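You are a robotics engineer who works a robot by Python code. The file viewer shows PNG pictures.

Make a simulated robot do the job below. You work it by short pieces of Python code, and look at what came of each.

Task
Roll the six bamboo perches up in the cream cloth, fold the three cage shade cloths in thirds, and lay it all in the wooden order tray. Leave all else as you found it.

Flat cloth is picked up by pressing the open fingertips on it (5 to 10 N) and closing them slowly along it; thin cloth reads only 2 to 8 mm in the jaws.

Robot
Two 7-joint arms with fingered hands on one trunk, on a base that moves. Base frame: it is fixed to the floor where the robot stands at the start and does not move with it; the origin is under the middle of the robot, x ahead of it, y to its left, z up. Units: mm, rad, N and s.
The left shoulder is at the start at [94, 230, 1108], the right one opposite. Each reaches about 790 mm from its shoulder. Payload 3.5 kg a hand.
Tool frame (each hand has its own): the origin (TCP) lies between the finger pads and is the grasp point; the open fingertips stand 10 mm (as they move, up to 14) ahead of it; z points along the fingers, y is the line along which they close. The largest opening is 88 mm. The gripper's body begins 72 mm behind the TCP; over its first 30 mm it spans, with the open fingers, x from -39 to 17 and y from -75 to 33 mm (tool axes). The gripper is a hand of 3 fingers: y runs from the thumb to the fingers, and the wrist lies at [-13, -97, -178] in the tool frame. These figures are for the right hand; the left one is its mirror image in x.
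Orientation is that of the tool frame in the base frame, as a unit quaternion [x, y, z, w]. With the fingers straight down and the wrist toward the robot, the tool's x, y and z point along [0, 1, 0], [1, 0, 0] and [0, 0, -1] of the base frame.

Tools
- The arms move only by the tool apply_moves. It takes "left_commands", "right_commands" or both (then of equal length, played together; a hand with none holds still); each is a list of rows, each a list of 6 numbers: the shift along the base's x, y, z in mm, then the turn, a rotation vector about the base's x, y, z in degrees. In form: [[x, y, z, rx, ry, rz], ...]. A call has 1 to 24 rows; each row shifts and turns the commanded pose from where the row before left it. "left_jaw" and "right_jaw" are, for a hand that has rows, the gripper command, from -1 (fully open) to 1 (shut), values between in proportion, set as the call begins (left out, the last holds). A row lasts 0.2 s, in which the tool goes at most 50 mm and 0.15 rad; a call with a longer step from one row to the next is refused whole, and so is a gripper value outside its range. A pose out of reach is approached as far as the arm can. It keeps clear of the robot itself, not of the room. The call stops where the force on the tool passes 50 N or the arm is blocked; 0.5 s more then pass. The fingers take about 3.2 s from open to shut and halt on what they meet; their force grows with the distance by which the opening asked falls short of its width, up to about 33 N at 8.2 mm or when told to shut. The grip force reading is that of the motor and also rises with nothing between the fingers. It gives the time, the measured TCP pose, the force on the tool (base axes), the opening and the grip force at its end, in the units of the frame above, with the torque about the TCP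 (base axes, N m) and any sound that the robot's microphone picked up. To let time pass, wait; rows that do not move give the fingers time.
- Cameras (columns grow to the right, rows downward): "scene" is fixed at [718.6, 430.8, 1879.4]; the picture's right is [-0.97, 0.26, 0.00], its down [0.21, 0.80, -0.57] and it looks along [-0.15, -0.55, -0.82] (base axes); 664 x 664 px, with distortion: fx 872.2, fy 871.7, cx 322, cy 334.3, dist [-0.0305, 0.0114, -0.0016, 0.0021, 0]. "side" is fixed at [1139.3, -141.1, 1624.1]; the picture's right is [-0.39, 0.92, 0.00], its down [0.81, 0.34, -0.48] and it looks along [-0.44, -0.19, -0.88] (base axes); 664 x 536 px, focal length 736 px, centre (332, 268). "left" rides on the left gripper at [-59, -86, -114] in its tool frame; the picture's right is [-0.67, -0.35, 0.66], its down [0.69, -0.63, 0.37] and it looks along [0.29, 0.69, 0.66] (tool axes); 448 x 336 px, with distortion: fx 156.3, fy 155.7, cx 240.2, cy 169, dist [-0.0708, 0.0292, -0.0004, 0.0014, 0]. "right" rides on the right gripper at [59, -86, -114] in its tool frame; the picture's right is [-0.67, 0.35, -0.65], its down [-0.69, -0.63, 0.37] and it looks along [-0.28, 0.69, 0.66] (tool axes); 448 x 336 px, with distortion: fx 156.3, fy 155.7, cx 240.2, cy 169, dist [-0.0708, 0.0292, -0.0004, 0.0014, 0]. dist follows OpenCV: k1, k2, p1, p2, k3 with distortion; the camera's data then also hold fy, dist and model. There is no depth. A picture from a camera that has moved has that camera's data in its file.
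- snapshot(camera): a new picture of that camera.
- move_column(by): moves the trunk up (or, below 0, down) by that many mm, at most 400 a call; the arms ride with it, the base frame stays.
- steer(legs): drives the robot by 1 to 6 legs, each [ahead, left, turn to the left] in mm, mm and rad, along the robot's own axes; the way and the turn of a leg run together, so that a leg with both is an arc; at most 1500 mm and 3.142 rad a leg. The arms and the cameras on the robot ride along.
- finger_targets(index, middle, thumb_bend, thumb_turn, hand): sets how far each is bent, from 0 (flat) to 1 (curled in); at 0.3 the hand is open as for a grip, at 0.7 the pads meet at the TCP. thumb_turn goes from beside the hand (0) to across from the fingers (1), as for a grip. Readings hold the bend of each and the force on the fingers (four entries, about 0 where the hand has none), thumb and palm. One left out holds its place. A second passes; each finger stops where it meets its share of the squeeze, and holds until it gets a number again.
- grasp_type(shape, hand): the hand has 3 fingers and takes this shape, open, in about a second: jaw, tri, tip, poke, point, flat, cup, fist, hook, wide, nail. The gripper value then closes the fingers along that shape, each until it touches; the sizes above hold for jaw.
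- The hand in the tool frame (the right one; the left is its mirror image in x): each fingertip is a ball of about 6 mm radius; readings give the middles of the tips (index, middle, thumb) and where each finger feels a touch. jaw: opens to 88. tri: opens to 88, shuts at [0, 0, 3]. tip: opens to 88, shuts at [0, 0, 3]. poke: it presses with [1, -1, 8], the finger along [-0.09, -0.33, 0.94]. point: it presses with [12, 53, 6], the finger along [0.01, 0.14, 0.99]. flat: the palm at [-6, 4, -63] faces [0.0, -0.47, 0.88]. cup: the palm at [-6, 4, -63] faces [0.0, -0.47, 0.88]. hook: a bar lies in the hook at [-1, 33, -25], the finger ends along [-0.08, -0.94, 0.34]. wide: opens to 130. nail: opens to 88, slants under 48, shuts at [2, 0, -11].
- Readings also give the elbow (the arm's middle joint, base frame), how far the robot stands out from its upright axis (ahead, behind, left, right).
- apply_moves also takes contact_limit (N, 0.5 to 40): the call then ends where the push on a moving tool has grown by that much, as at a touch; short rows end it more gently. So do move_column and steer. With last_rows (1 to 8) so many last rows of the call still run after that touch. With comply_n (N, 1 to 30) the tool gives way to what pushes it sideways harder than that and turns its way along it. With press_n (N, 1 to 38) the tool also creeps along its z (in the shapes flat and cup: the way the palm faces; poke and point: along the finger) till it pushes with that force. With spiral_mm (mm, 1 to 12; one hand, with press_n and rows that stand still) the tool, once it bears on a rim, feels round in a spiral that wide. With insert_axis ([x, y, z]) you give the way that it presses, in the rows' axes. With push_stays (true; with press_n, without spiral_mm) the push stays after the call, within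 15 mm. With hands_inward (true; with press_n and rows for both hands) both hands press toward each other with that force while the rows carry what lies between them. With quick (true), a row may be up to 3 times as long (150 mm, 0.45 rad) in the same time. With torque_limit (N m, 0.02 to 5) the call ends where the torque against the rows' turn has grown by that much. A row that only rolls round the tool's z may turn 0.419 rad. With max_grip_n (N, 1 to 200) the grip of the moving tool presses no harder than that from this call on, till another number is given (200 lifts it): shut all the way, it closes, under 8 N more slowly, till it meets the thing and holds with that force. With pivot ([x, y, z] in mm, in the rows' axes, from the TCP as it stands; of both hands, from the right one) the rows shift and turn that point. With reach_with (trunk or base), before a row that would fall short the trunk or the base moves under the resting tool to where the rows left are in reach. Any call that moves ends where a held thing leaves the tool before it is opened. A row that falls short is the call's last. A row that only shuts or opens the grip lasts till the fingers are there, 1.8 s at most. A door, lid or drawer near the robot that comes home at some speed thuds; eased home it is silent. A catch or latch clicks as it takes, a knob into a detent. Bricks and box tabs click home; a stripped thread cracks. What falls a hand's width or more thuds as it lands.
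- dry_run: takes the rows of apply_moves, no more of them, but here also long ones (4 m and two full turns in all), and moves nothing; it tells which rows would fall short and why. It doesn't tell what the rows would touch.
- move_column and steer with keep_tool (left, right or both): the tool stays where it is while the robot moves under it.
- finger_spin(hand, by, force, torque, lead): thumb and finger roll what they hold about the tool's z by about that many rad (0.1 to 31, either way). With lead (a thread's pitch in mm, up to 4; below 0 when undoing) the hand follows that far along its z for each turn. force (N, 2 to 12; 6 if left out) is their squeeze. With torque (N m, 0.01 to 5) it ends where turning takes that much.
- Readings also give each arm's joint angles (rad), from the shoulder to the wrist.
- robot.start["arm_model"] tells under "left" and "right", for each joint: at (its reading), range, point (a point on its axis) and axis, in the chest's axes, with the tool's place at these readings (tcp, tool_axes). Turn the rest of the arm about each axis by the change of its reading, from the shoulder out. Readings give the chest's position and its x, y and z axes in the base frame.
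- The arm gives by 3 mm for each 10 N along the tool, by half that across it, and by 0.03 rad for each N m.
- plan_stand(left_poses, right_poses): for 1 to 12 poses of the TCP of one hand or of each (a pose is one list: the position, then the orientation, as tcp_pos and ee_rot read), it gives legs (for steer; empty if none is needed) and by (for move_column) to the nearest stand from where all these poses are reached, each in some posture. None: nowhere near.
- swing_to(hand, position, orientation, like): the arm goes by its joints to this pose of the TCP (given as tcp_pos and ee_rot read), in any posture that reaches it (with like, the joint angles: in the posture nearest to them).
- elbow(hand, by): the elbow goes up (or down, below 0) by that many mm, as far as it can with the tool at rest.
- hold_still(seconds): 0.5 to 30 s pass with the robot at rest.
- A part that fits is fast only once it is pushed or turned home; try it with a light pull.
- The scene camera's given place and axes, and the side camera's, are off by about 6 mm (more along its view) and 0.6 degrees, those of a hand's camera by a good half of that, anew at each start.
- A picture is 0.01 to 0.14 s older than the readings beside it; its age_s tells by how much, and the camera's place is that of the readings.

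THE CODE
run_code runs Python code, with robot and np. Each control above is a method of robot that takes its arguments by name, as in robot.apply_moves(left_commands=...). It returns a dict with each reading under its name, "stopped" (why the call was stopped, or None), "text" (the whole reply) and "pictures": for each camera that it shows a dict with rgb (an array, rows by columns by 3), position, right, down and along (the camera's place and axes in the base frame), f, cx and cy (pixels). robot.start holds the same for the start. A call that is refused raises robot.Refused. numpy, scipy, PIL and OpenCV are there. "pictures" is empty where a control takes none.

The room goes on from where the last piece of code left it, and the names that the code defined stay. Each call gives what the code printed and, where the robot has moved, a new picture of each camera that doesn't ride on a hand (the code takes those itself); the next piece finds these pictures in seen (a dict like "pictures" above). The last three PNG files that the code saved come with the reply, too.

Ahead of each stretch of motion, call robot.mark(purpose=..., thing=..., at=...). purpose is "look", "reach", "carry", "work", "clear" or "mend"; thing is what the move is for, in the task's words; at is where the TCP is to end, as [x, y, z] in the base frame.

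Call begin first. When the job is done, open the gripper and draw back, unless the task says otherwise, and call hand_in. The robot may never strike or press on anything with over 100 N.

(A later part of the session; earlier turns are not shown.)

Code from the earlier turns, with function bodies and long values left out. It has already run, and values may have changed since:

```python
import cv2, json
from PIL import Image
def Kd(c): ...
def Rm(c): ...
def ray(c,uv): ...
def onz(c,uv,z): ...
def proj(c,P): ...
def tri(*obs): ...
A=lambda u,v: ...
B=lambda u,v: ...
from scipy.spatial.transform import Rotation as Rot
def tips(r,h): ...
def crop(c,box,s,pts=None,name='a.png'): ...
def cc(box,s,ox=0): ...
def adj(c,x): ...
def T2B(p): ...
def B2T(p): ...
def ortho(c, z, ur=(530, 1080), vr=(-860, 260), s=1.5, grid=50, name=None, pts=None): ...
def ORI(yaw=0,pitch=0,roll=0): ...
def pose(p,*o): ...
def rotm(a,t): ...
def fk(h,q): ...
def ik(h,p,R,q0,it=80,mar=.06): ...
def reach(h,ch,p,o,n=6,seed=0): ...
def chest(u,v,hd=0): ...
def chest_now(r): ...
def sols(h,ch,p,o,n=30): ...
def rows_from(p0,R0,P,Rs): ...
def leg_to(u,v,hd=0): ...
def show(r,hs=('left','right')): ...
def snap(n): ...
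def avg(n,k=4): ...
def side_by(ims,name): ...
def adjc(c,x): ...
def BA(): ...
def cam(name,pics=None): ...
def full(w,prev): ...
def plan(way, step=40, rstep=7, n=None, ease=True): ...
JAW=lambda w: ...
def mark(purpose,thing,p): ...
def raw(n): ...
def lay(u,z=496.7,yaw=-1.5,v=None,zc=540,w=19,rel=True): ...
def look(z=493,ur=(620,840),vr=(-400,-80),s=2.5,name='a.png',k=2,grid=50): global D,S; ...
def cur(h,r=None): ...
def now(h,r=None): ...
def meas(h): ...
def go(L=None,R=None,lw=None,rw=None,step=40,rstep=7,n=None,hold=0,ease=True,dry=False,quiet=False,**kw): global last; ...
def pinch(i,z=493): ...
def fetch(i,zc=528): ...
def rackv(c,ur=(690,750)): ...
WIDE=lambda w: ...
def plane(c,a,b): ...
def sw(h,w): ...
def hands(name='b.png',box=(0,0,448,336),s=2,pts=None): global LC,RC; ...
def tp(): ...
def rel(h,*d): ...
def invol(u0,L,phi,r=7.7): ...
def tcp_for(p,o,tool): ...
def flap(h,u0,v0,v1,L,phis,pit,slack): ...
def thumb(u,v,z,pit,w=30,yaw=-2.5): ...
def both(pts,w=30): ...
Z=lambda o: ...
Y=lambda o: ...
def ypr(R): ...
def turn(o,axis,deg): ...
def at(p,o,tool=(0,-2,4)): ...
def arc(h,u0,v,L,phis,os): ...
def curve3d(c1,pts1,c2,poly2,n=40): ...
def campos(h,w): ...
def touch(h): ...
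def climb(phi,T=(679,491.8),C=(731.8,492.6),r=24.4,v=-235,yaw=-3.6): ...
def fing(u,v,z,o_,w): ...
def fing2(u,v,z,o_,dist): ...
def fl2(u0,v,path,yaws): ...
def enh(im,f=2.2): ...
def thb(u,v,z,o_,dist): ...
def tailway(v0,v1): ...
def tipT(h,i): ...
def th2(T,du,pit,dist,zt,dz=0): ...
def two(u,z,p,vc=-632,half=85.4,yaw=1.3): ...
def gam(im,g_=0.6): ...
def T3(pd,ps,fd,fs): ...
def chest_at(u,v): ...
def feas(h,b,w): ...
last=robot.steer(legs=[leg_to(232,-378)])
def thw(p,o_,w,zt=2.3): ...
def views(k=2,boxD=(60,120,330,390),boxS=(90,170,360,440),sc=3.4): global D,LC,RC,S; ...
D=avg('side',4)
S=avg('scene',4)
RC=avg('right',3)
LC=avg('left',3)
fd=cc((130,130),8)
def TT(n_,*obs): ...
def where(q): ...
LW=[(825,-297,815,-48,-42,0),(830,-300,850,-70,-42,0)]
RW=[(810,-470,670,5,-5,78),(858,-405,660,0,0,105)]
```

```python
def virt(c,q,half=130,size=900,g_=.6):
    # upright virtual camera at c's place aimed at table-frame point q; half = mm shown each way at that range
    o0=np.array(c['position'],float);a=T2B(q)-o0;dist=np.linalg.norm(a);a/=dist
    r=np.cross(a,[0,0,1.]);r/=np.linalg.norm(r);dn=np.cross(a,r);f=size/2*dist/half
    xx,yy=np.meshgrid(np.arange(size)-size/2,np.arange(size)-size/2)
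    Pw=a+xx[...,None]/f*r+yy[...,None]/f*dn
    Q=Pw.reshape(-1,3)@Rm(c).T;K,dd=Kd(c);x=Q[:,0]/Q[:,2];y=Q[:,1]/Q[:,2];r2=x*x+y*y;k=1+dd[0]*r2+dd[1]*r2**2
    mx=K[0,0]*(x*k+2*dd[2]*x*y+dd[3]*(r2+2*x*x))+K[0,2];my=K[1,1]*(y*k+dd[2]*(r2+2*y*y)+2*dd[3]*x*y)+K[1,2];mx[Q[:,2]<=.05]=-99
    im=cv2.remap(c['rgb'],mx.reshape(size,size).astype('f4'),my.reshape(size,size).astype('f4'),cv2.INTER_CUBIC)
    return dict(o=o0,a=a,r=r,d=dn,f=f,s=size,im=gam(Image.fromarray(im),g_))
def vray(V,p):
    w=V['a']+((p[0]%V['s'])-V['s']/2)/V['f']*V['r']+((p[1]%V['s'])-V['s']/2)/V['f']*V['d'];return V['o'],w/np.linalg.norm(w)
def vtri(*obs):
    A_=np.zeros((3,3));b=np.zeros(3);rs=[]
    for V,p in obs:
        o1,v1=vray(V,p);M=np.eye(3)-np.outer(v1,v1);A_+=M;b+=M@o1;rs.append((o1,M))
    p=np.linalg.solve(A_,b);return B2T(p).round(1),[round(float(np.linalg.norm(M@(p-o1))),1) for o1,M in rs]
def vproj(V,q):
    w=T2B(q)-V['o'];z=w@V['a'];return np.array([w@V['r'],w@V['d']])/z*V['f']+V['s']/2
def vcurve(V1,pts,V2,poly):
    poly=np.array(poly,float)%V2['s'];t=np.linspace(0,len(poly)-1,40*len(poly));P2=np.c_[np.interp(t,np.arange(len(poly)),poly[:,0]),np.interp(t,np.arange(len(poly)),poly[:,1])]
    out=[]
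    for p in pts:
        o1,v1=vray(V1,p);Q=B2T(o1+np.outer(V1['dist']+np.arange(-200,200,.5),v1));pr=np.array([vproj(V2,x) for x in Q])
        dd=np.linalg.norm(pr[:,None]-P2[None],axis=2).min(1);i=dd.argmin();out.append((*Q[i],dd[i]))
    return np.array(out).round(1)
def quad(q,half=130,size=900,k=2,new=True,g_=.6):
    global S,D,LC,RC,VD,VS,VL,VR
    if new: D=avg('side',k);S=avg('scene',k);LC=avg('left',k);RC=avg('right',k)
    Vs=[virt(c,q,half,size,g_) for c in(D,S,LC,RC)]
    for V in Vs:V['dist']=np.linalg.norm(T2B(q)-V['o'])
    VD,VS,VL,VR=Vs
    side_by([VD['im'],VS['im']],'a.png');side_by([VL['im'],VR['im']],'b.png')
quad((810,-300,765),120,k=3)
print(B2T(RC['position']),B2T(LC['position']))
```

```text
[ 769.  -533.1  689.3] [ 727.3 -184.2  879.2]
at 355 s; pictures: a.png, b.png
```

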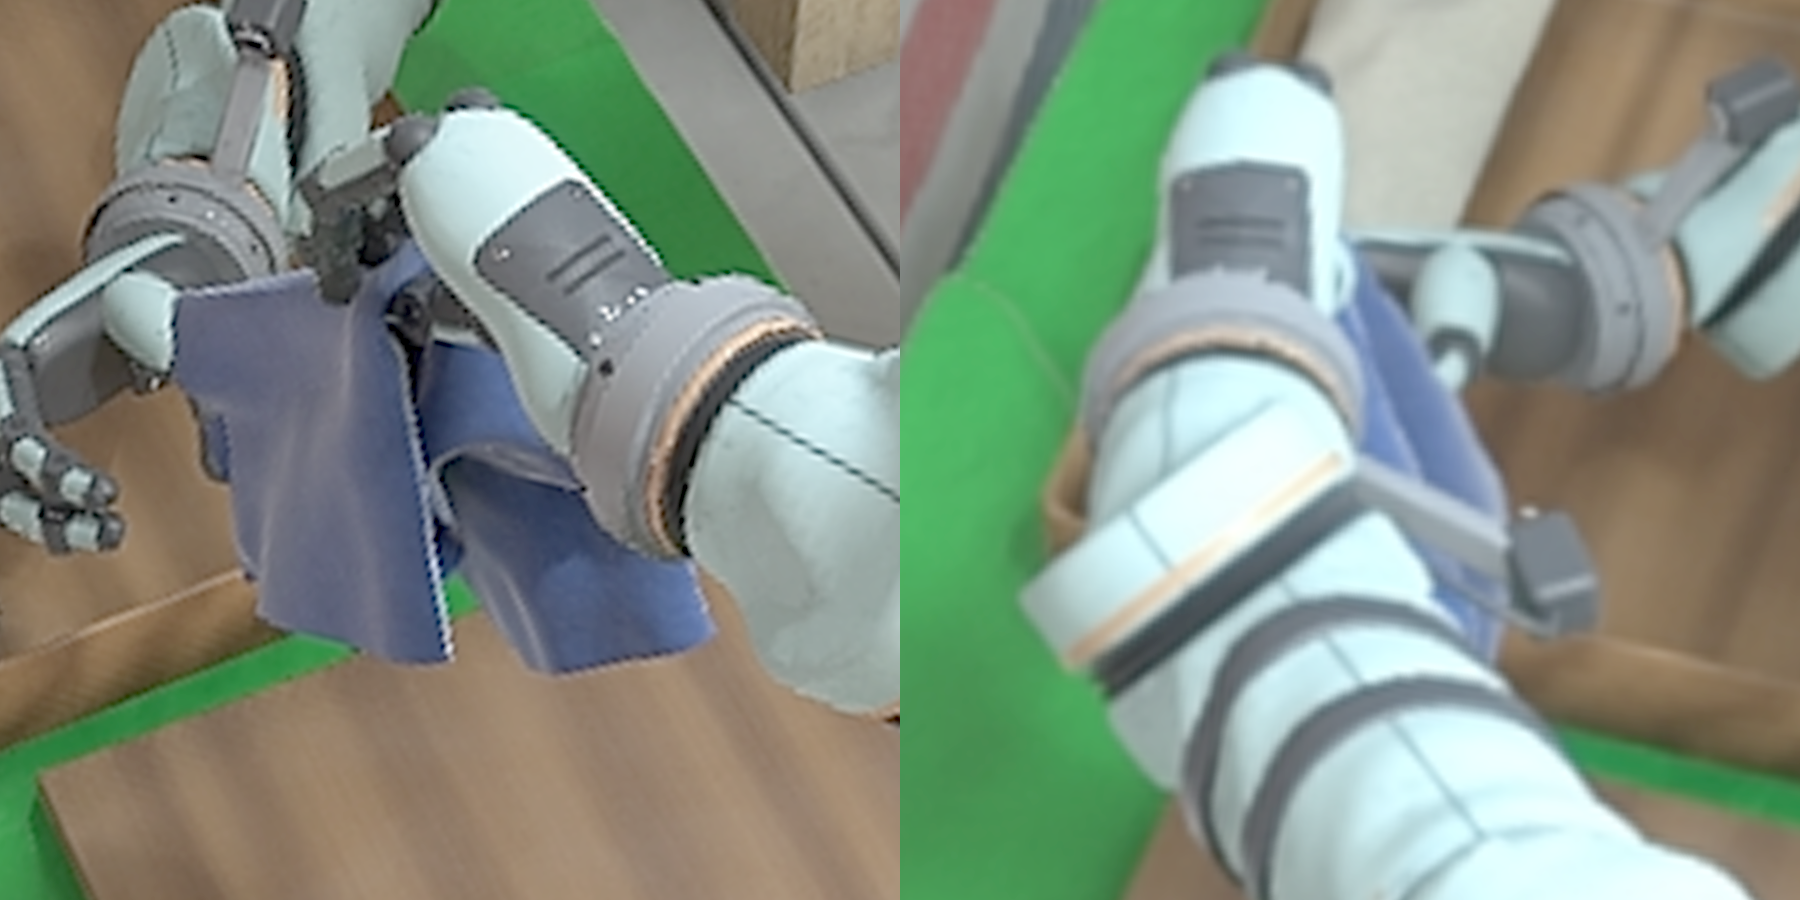

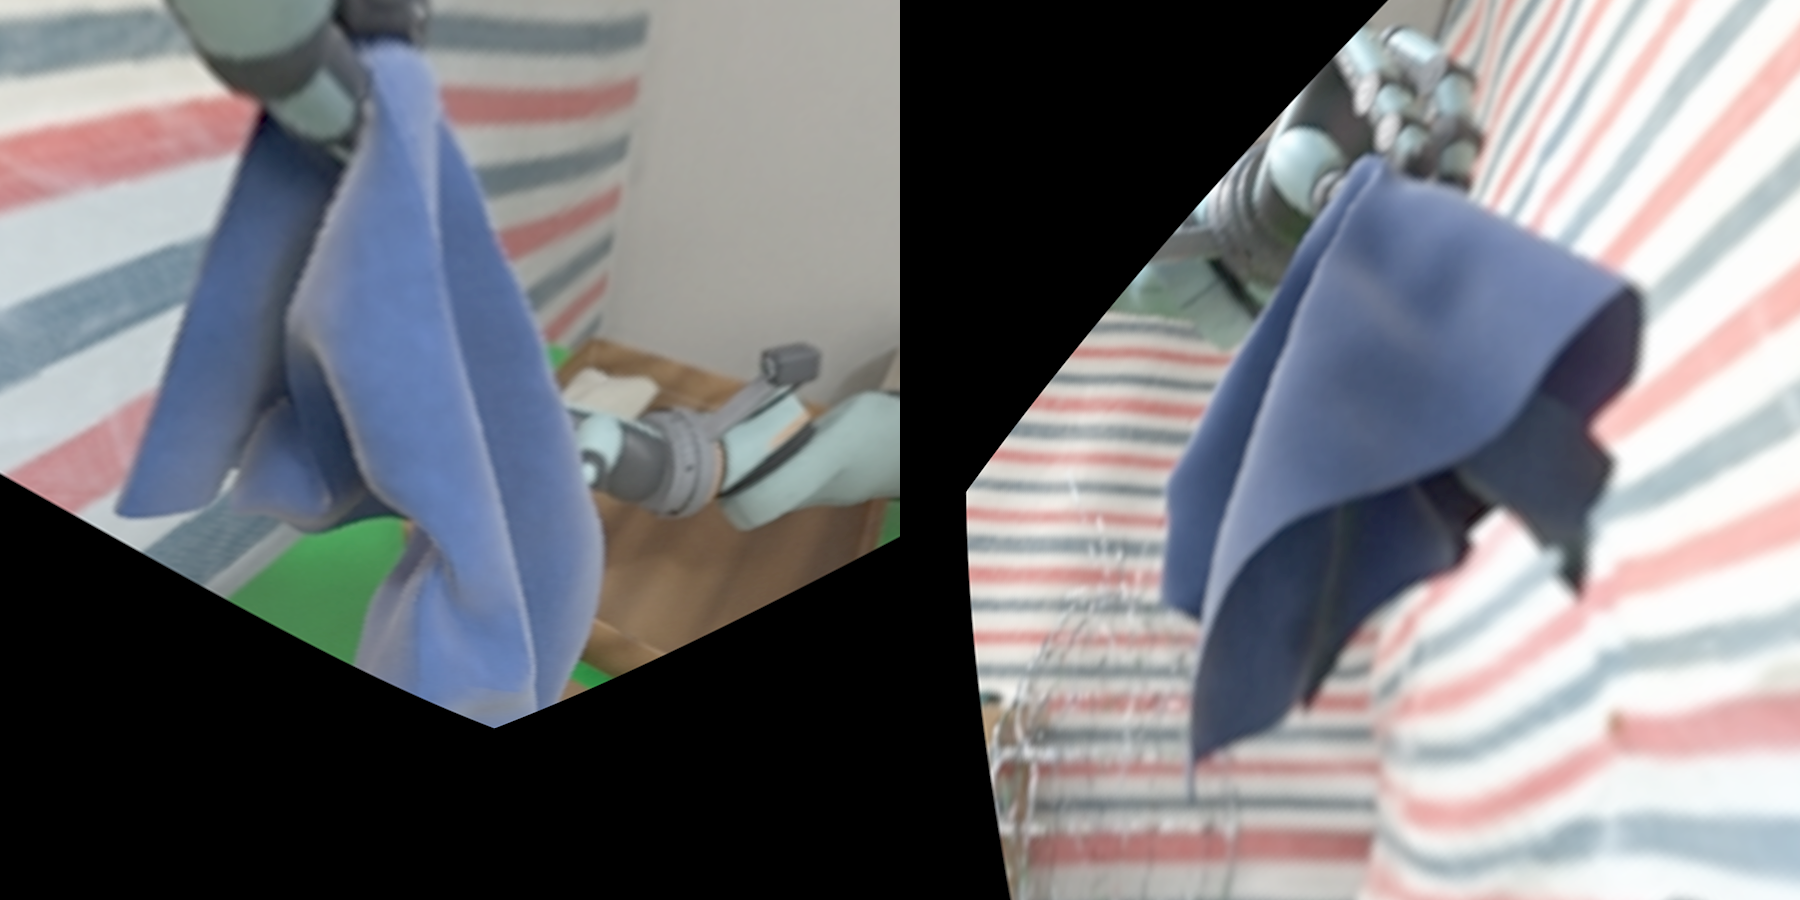

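```python
Pold=np.array([819.7,-294,770.1]);Pnew=meas('left')[:3];Rz=Rot.from_euler('z',-44.7,degrees=True)
old=np.array([[739,-424,667],[755,-386,639],[771,-349,610],[787,-311,581],[803,-273,552]],float)
t=np.linspace(0,4,200);Q=np.c_[[np.interp(t,np.arange(5),old[:,i]) for i in range(3)]].T
Q=Rz.apply(Q-Pold)+Pnew
for tip in[(1195,795),(1197,762)]:
    pr=np.array([vproj(VR,x) for x in Q]);dd=np.linalg.norm(pr-(np.array(tip)-[900,0]),axis=1);i=dd.argmin();print(tip,Q[i].round(1),dd[i].round(1),pr[i].round(),np.linalg.norm(Q[i]-Pnew).round(),vproj(VD,Q[i]).round(),vproj(VS,Q[i]).round()+[900,0],vproj(VL,Q[i]).round())
for tip in[(1195,795),(1305,708),(1580,600),(1612,462),(1165,600)]:
    o1,v1=vray(VR,tip)
    print(tip,[(B2T(o1+v1*s).round().tolist(),round(np.linalg.norm(B2T(o1+v1*s)-Pnew))) for s in(180,210,240,270,300)])
```

```text
(1195, 795) [ 773.7 -297.6  678.3] 2.5 [295. 797.] 182.0 [569. 605.] [1472.  699.] [538. 707.]
(1197, 762) [ 769.8 -299.2  681.2] 28.6 [280. 785.] 180.0 [579. 590.] [1487.  692.] [552. 704.]
(1195, 795) [([772.0, -353.0, 681.0], 187), ([773.0, -323.0, 680.0], 182), ([774.0, -293.0, 679.0], 182), ([774.0, -263.0, 677.0], 186), ([775.0, -233.0, 676.0], 195)]
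(1305, 708) [([792.0, -355.0, 696.0], 169), ([796.0, -325.0, 698.0], 159), ([800.0, -295.0, 699.0], 155), ([803.0, -265.0, 700.0], 157), ([807.0, -236.0, 701.0], 164)]
(1580, 600) [([841.0, -370.0, 715.0], 153), ([853.0, -343.0, 720.0], 140), ([865.0, -316.0, 724.0], 132), ([877.0, -289.0, 728.0], 131), ([889.0, -262.0, 733.0], 137)]
(1612, 462) [([846.0, -378.0, 740.0], 137), ([858.0, -353.0, 748.0], 119), ([871.0, -327.0, 757.0], 106), ([884.0, -301.0, 765.0], 101), ([897.0, -275.0, 774.0], 105)]
(1165, 600) [([765.0, -355.0, 716.0], 160), ([765.0, -325.0, 720.0], 149), ([764.0, -296.0, 724.0], 143), ([763.0, -266.0, 729.0], 143), ([763.0, -236.0, 733.0], 150)]
at 355 s; pictures: none, as the robot has not moved
```

```python
oR=(0,0,112)
RW=[(800,-375,672,*oR),(776,-336,685,*oR)]
go(R=RW,dry=True)
mark('reach','blue shade cloth',(776,-303,696))
go(R=RW,rw=20,n=7,max_grip_n=8)
print(last['right_joint angles'],B2T(last['right_elbow']))
quad((776,-305,700),60,k=2)
for q in[(773.7,-297.6,678.3),meas('right')[:3]]:print(vproj(VR,q).round()+[900,0],vproj(VD,q).round(),vproj(VL,q).round())
```

```text
4 every row is in reach
right fingertips at the last pose, as now bent (base frame): [[595.0, -624.0, 691.0], [597.0, -618.0, 678.0], [560.0, -607.0, 686.0]]
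R T [ 775.9 -334.7  685.4] ypr [ -0.2  -0.1 111.7] F [-1.5 -3.3 -1.7] w 18.2 g 0.0 ff [0.1, 0.1, 0.0, 0.0, 0.0, 0.0]
t 356.3
[0.656, 0.401, -0.602, 1.787, -0.026, 0.237, 2.103] [ 470.4 -697.   606. ]
[1309.  609.] [490. 580.] [446. 585.]
[1474.  576.] [352. 361.] [525. 359.]
at 358 s; pictures: scene, side, a.png, b.png
```

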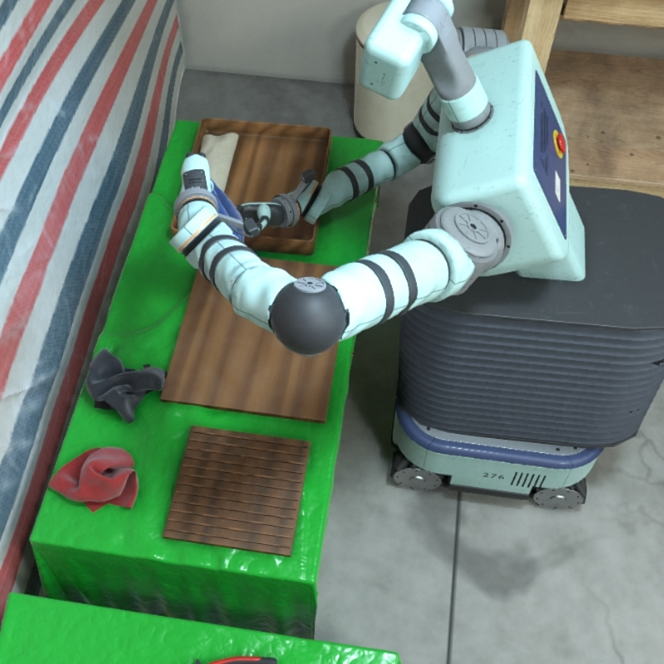

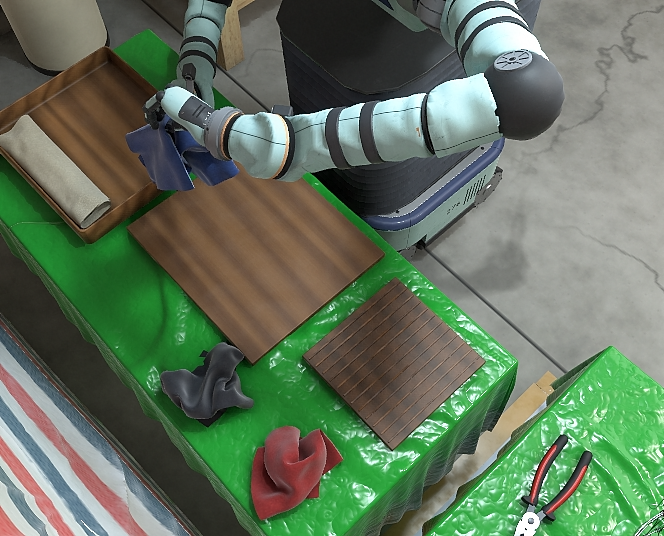

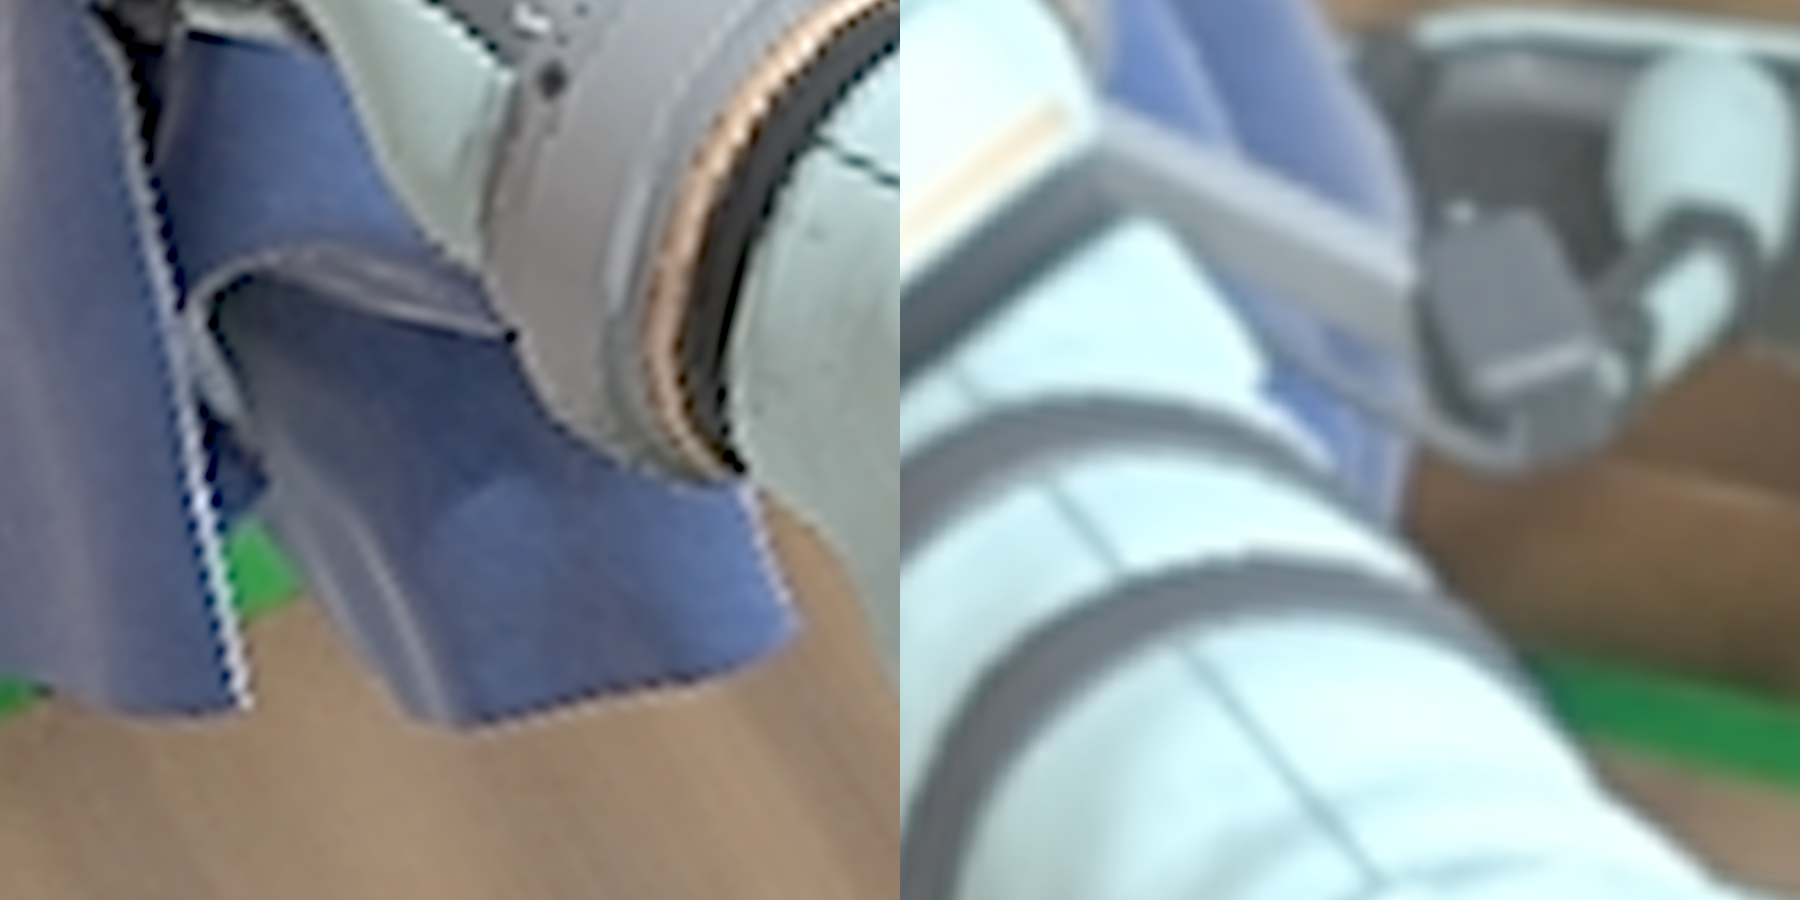

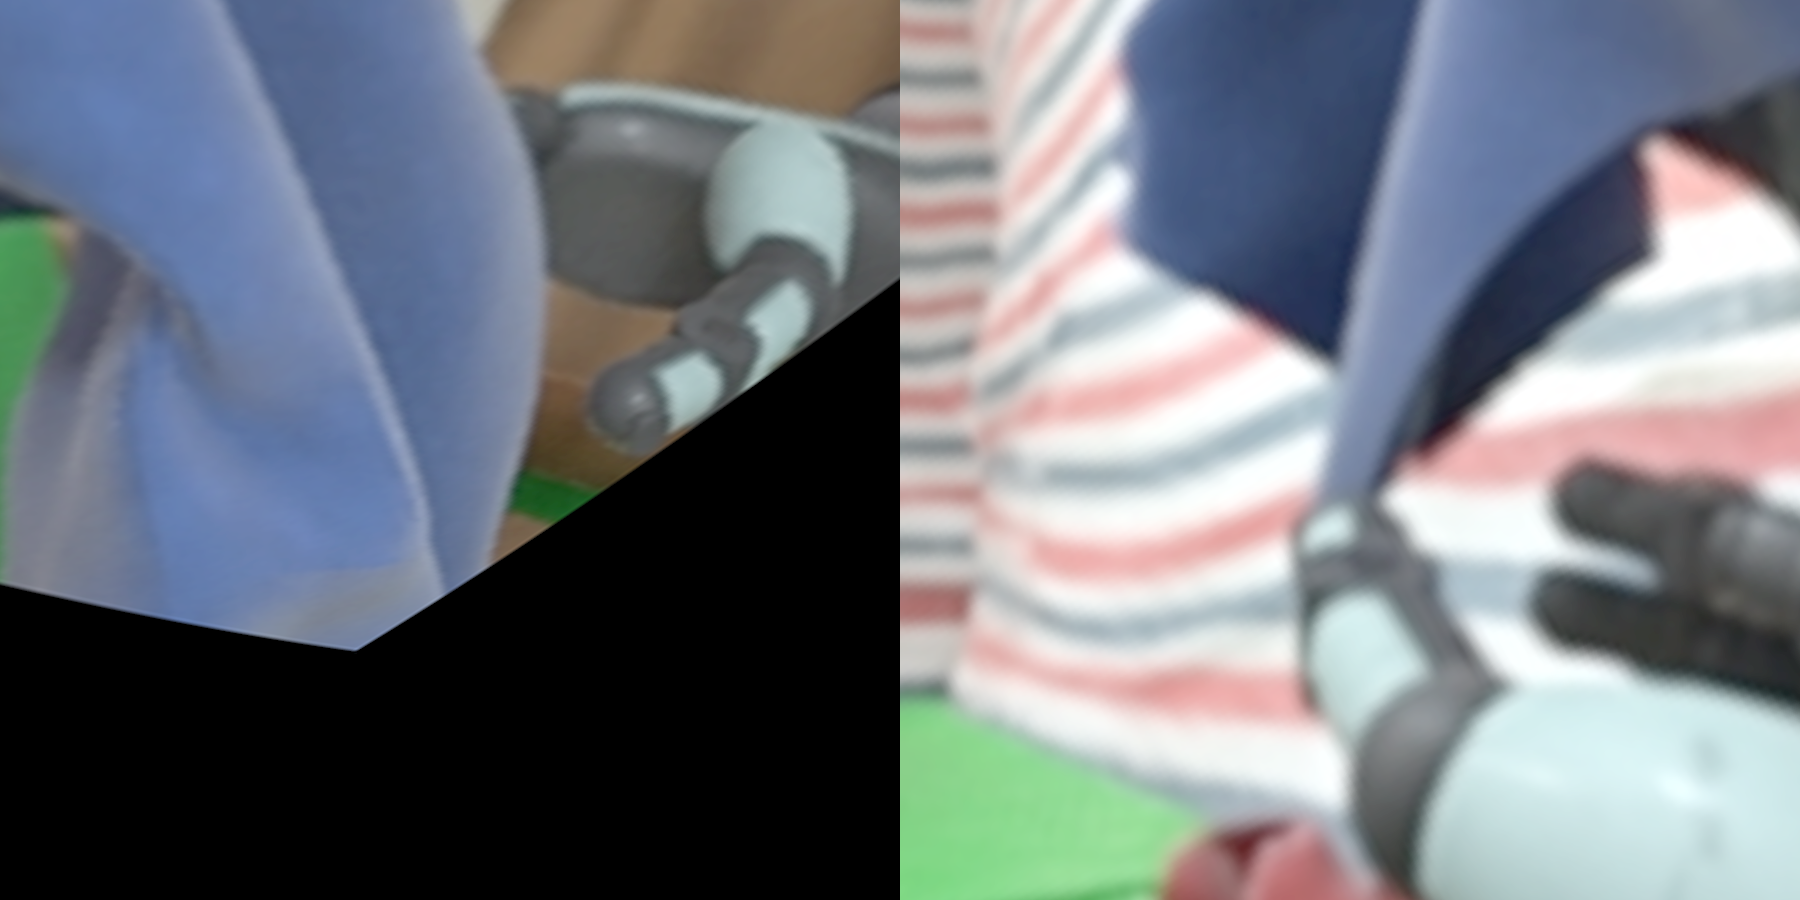

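```python
import inspect
quad((774,-300,700),110)
print(now('left'),now('right'))
```

```text
[ 830. -300.  850.  -70.  -42.    0.] [ 776. -336.  685.    0.    0.  112.]
at 358 s; pictures: a.png, b.png
```

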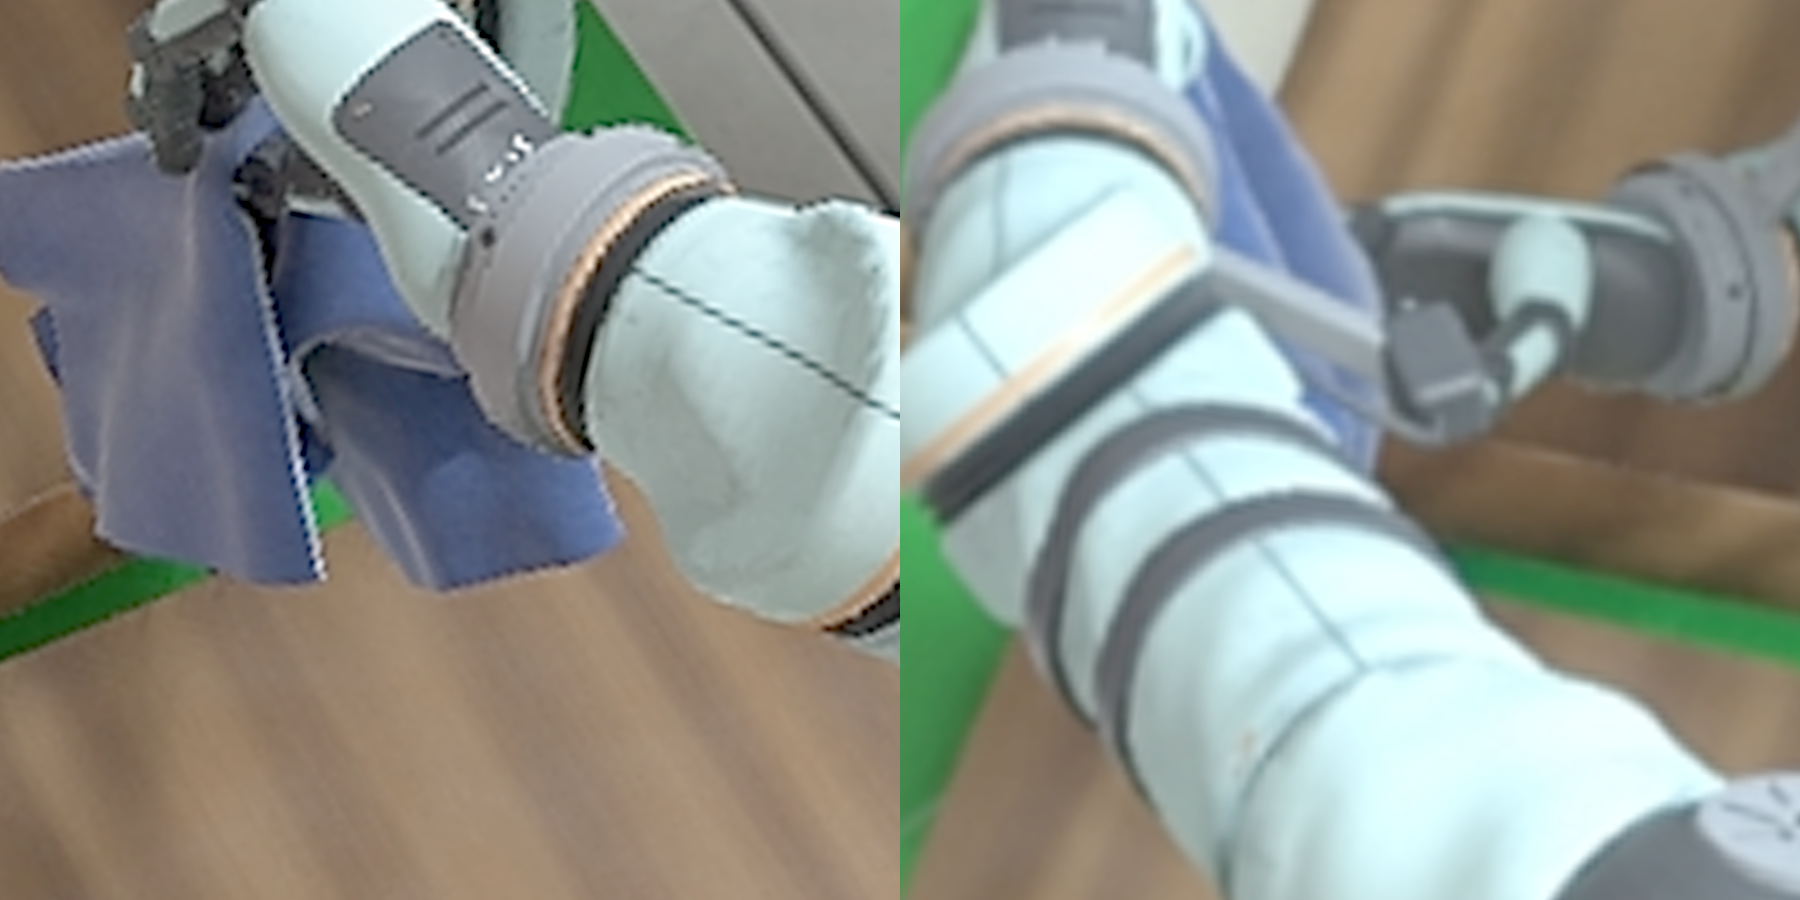

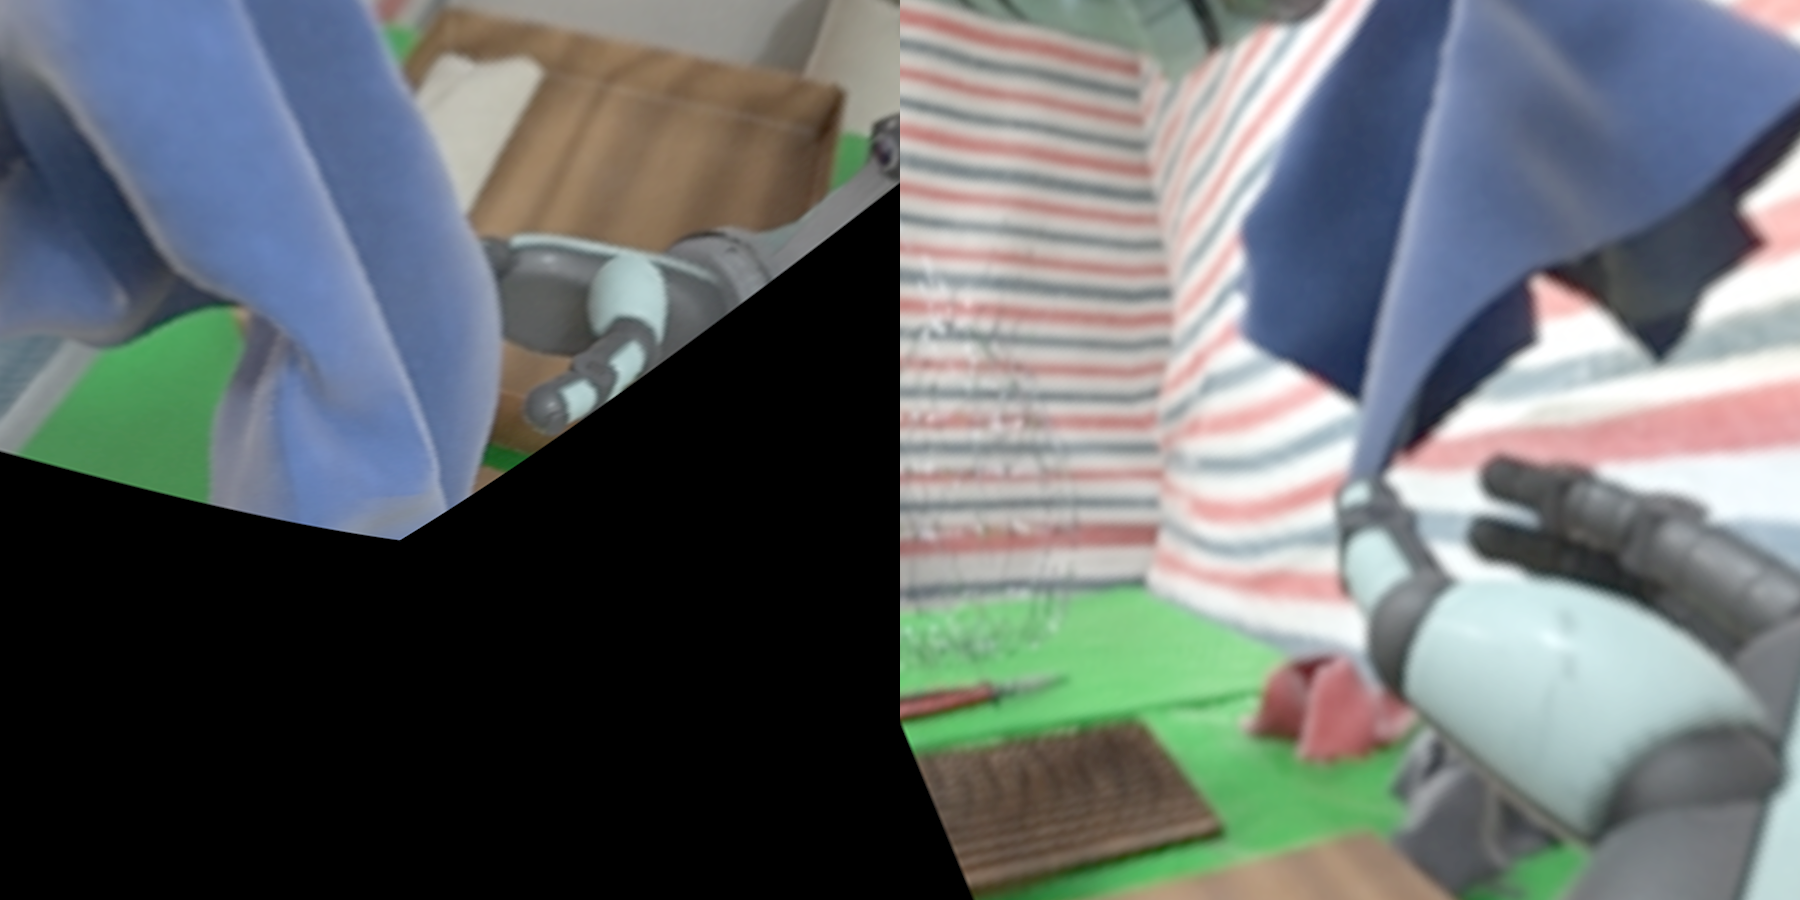

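```python
w=(776,-303,696,0,0,112)
mark('reach','blue shade cloth corner',w)
go(R=[w],n=5)
quad((774,-300,700),70)
```

```text
R T [ 776.1 -301.4  696.7] ypr [ -0.2  -0.1 111.7] F [-2.8 -3.  -2.4] w 18.2 g 0.1 ff [0.0, 0.0, 0.1, 0.0, 0.0, 0.0]
t 359.0
at 359 s; pictures: scene, side, a.png, b.png
```

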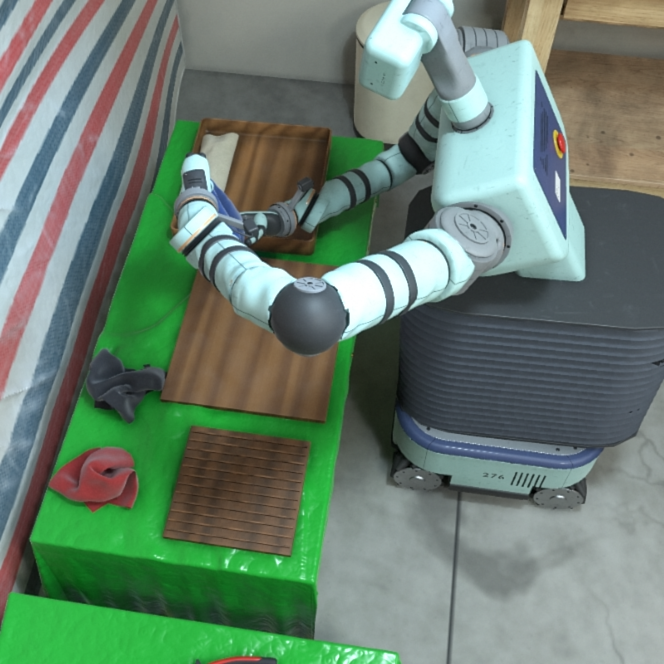

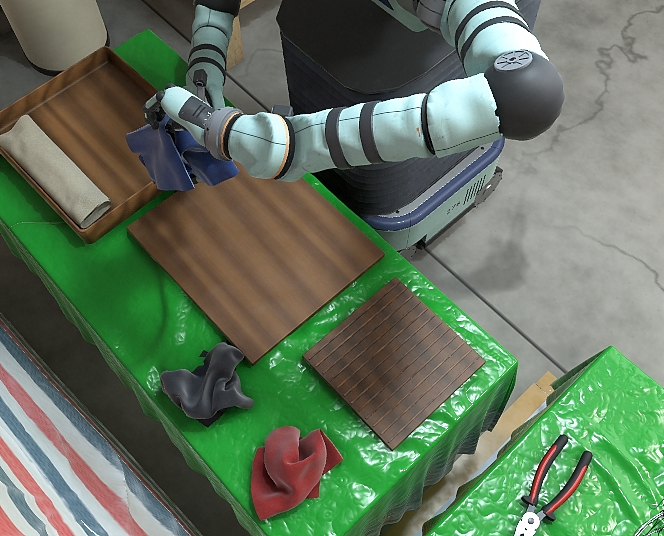

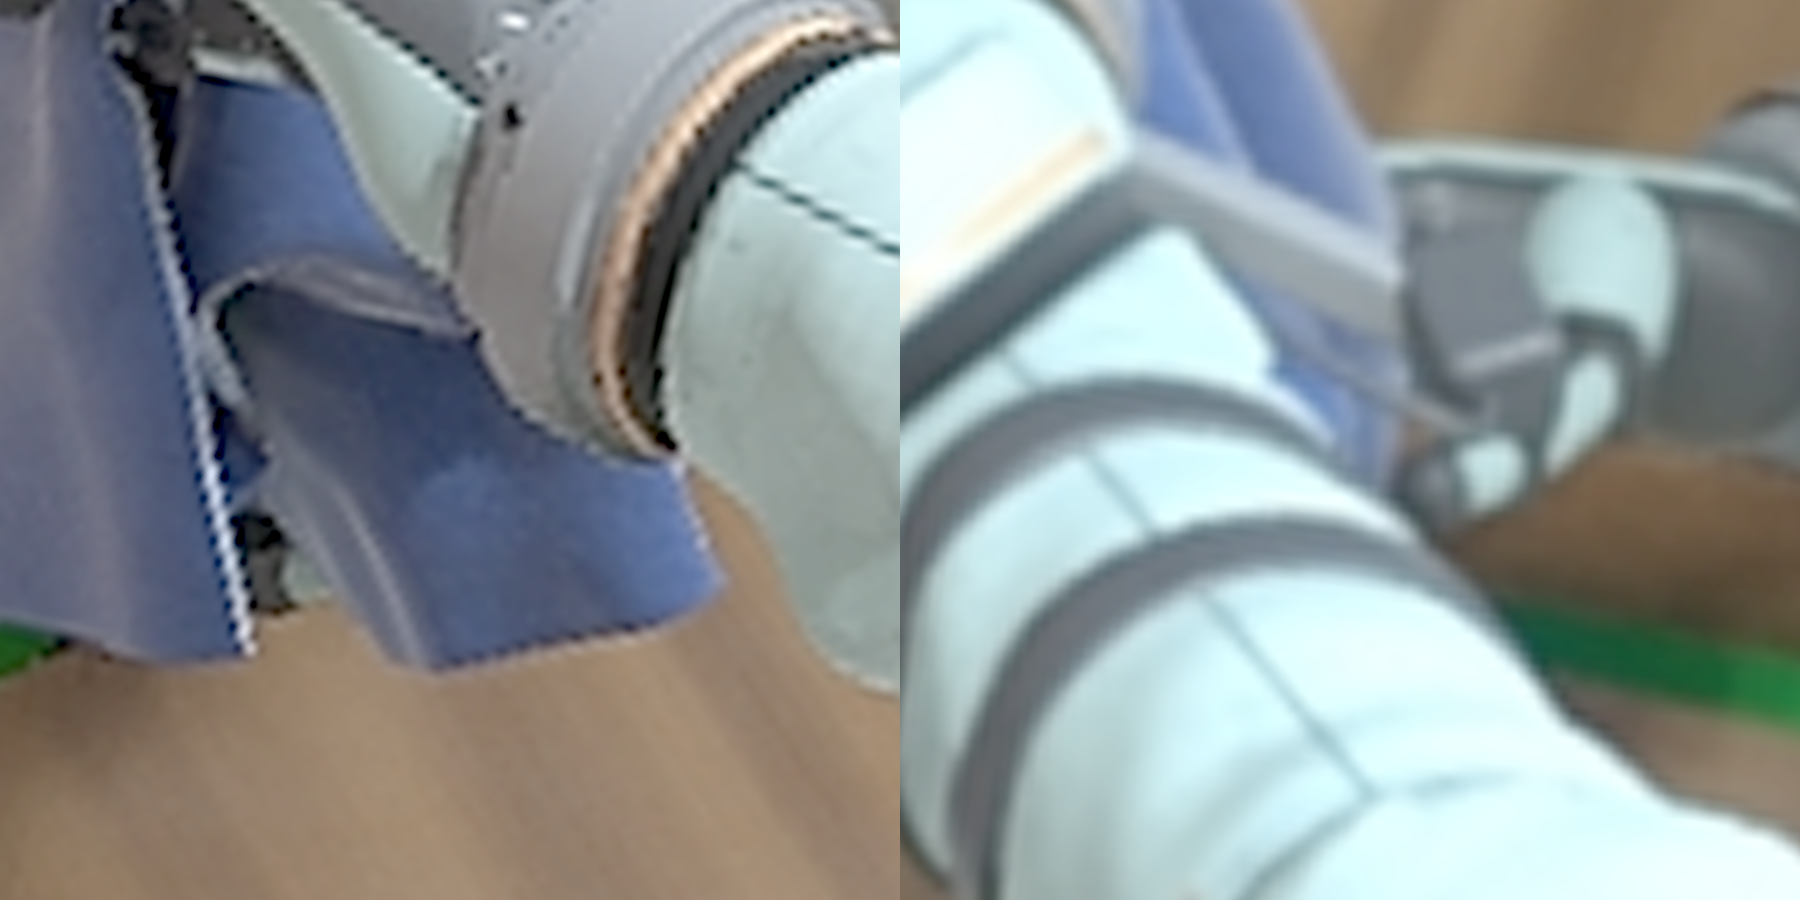

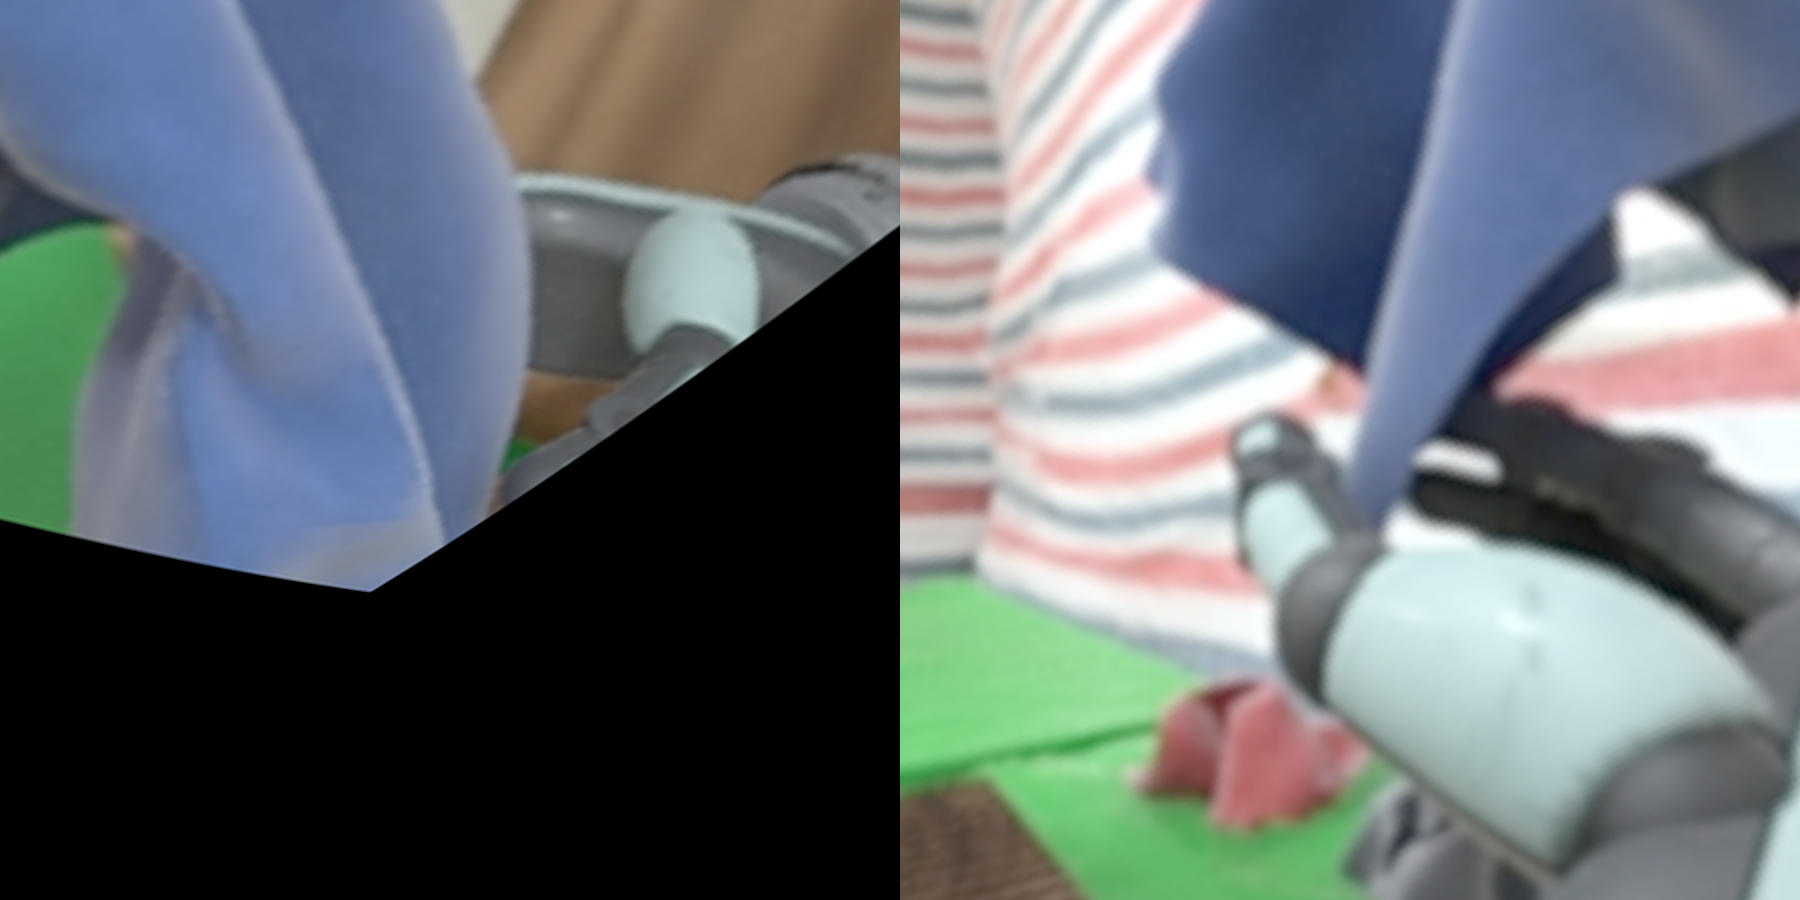

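```python
last=robot.apply_moves(right_commands=[[0]*6]*2,right_jaw=1,max_grip_n=8)
show(last)
quad((774,-300,700),70)
```

```text
L T [ 830.4 -299.2  850.9] ypr [-69.9 -42.   -0.3] F [ 1.3 -0.7 -2.2] w 0.0 g 8.2 ff [0.0, 0.0, 0.1, 0.1, 0.0, 0.0]
R T [ 776.1 -301.6  696.6] ypr [ -0.2  -0.1 111.7] F [ 4.7 -6.5  5.6] w 0.0 g 7.7 ff [0.0, 0.1, 0.1, 0.0, 0.1, 0.1]
t 361.0
at 362 s; pictures: scene, side, a.png, b.png
```

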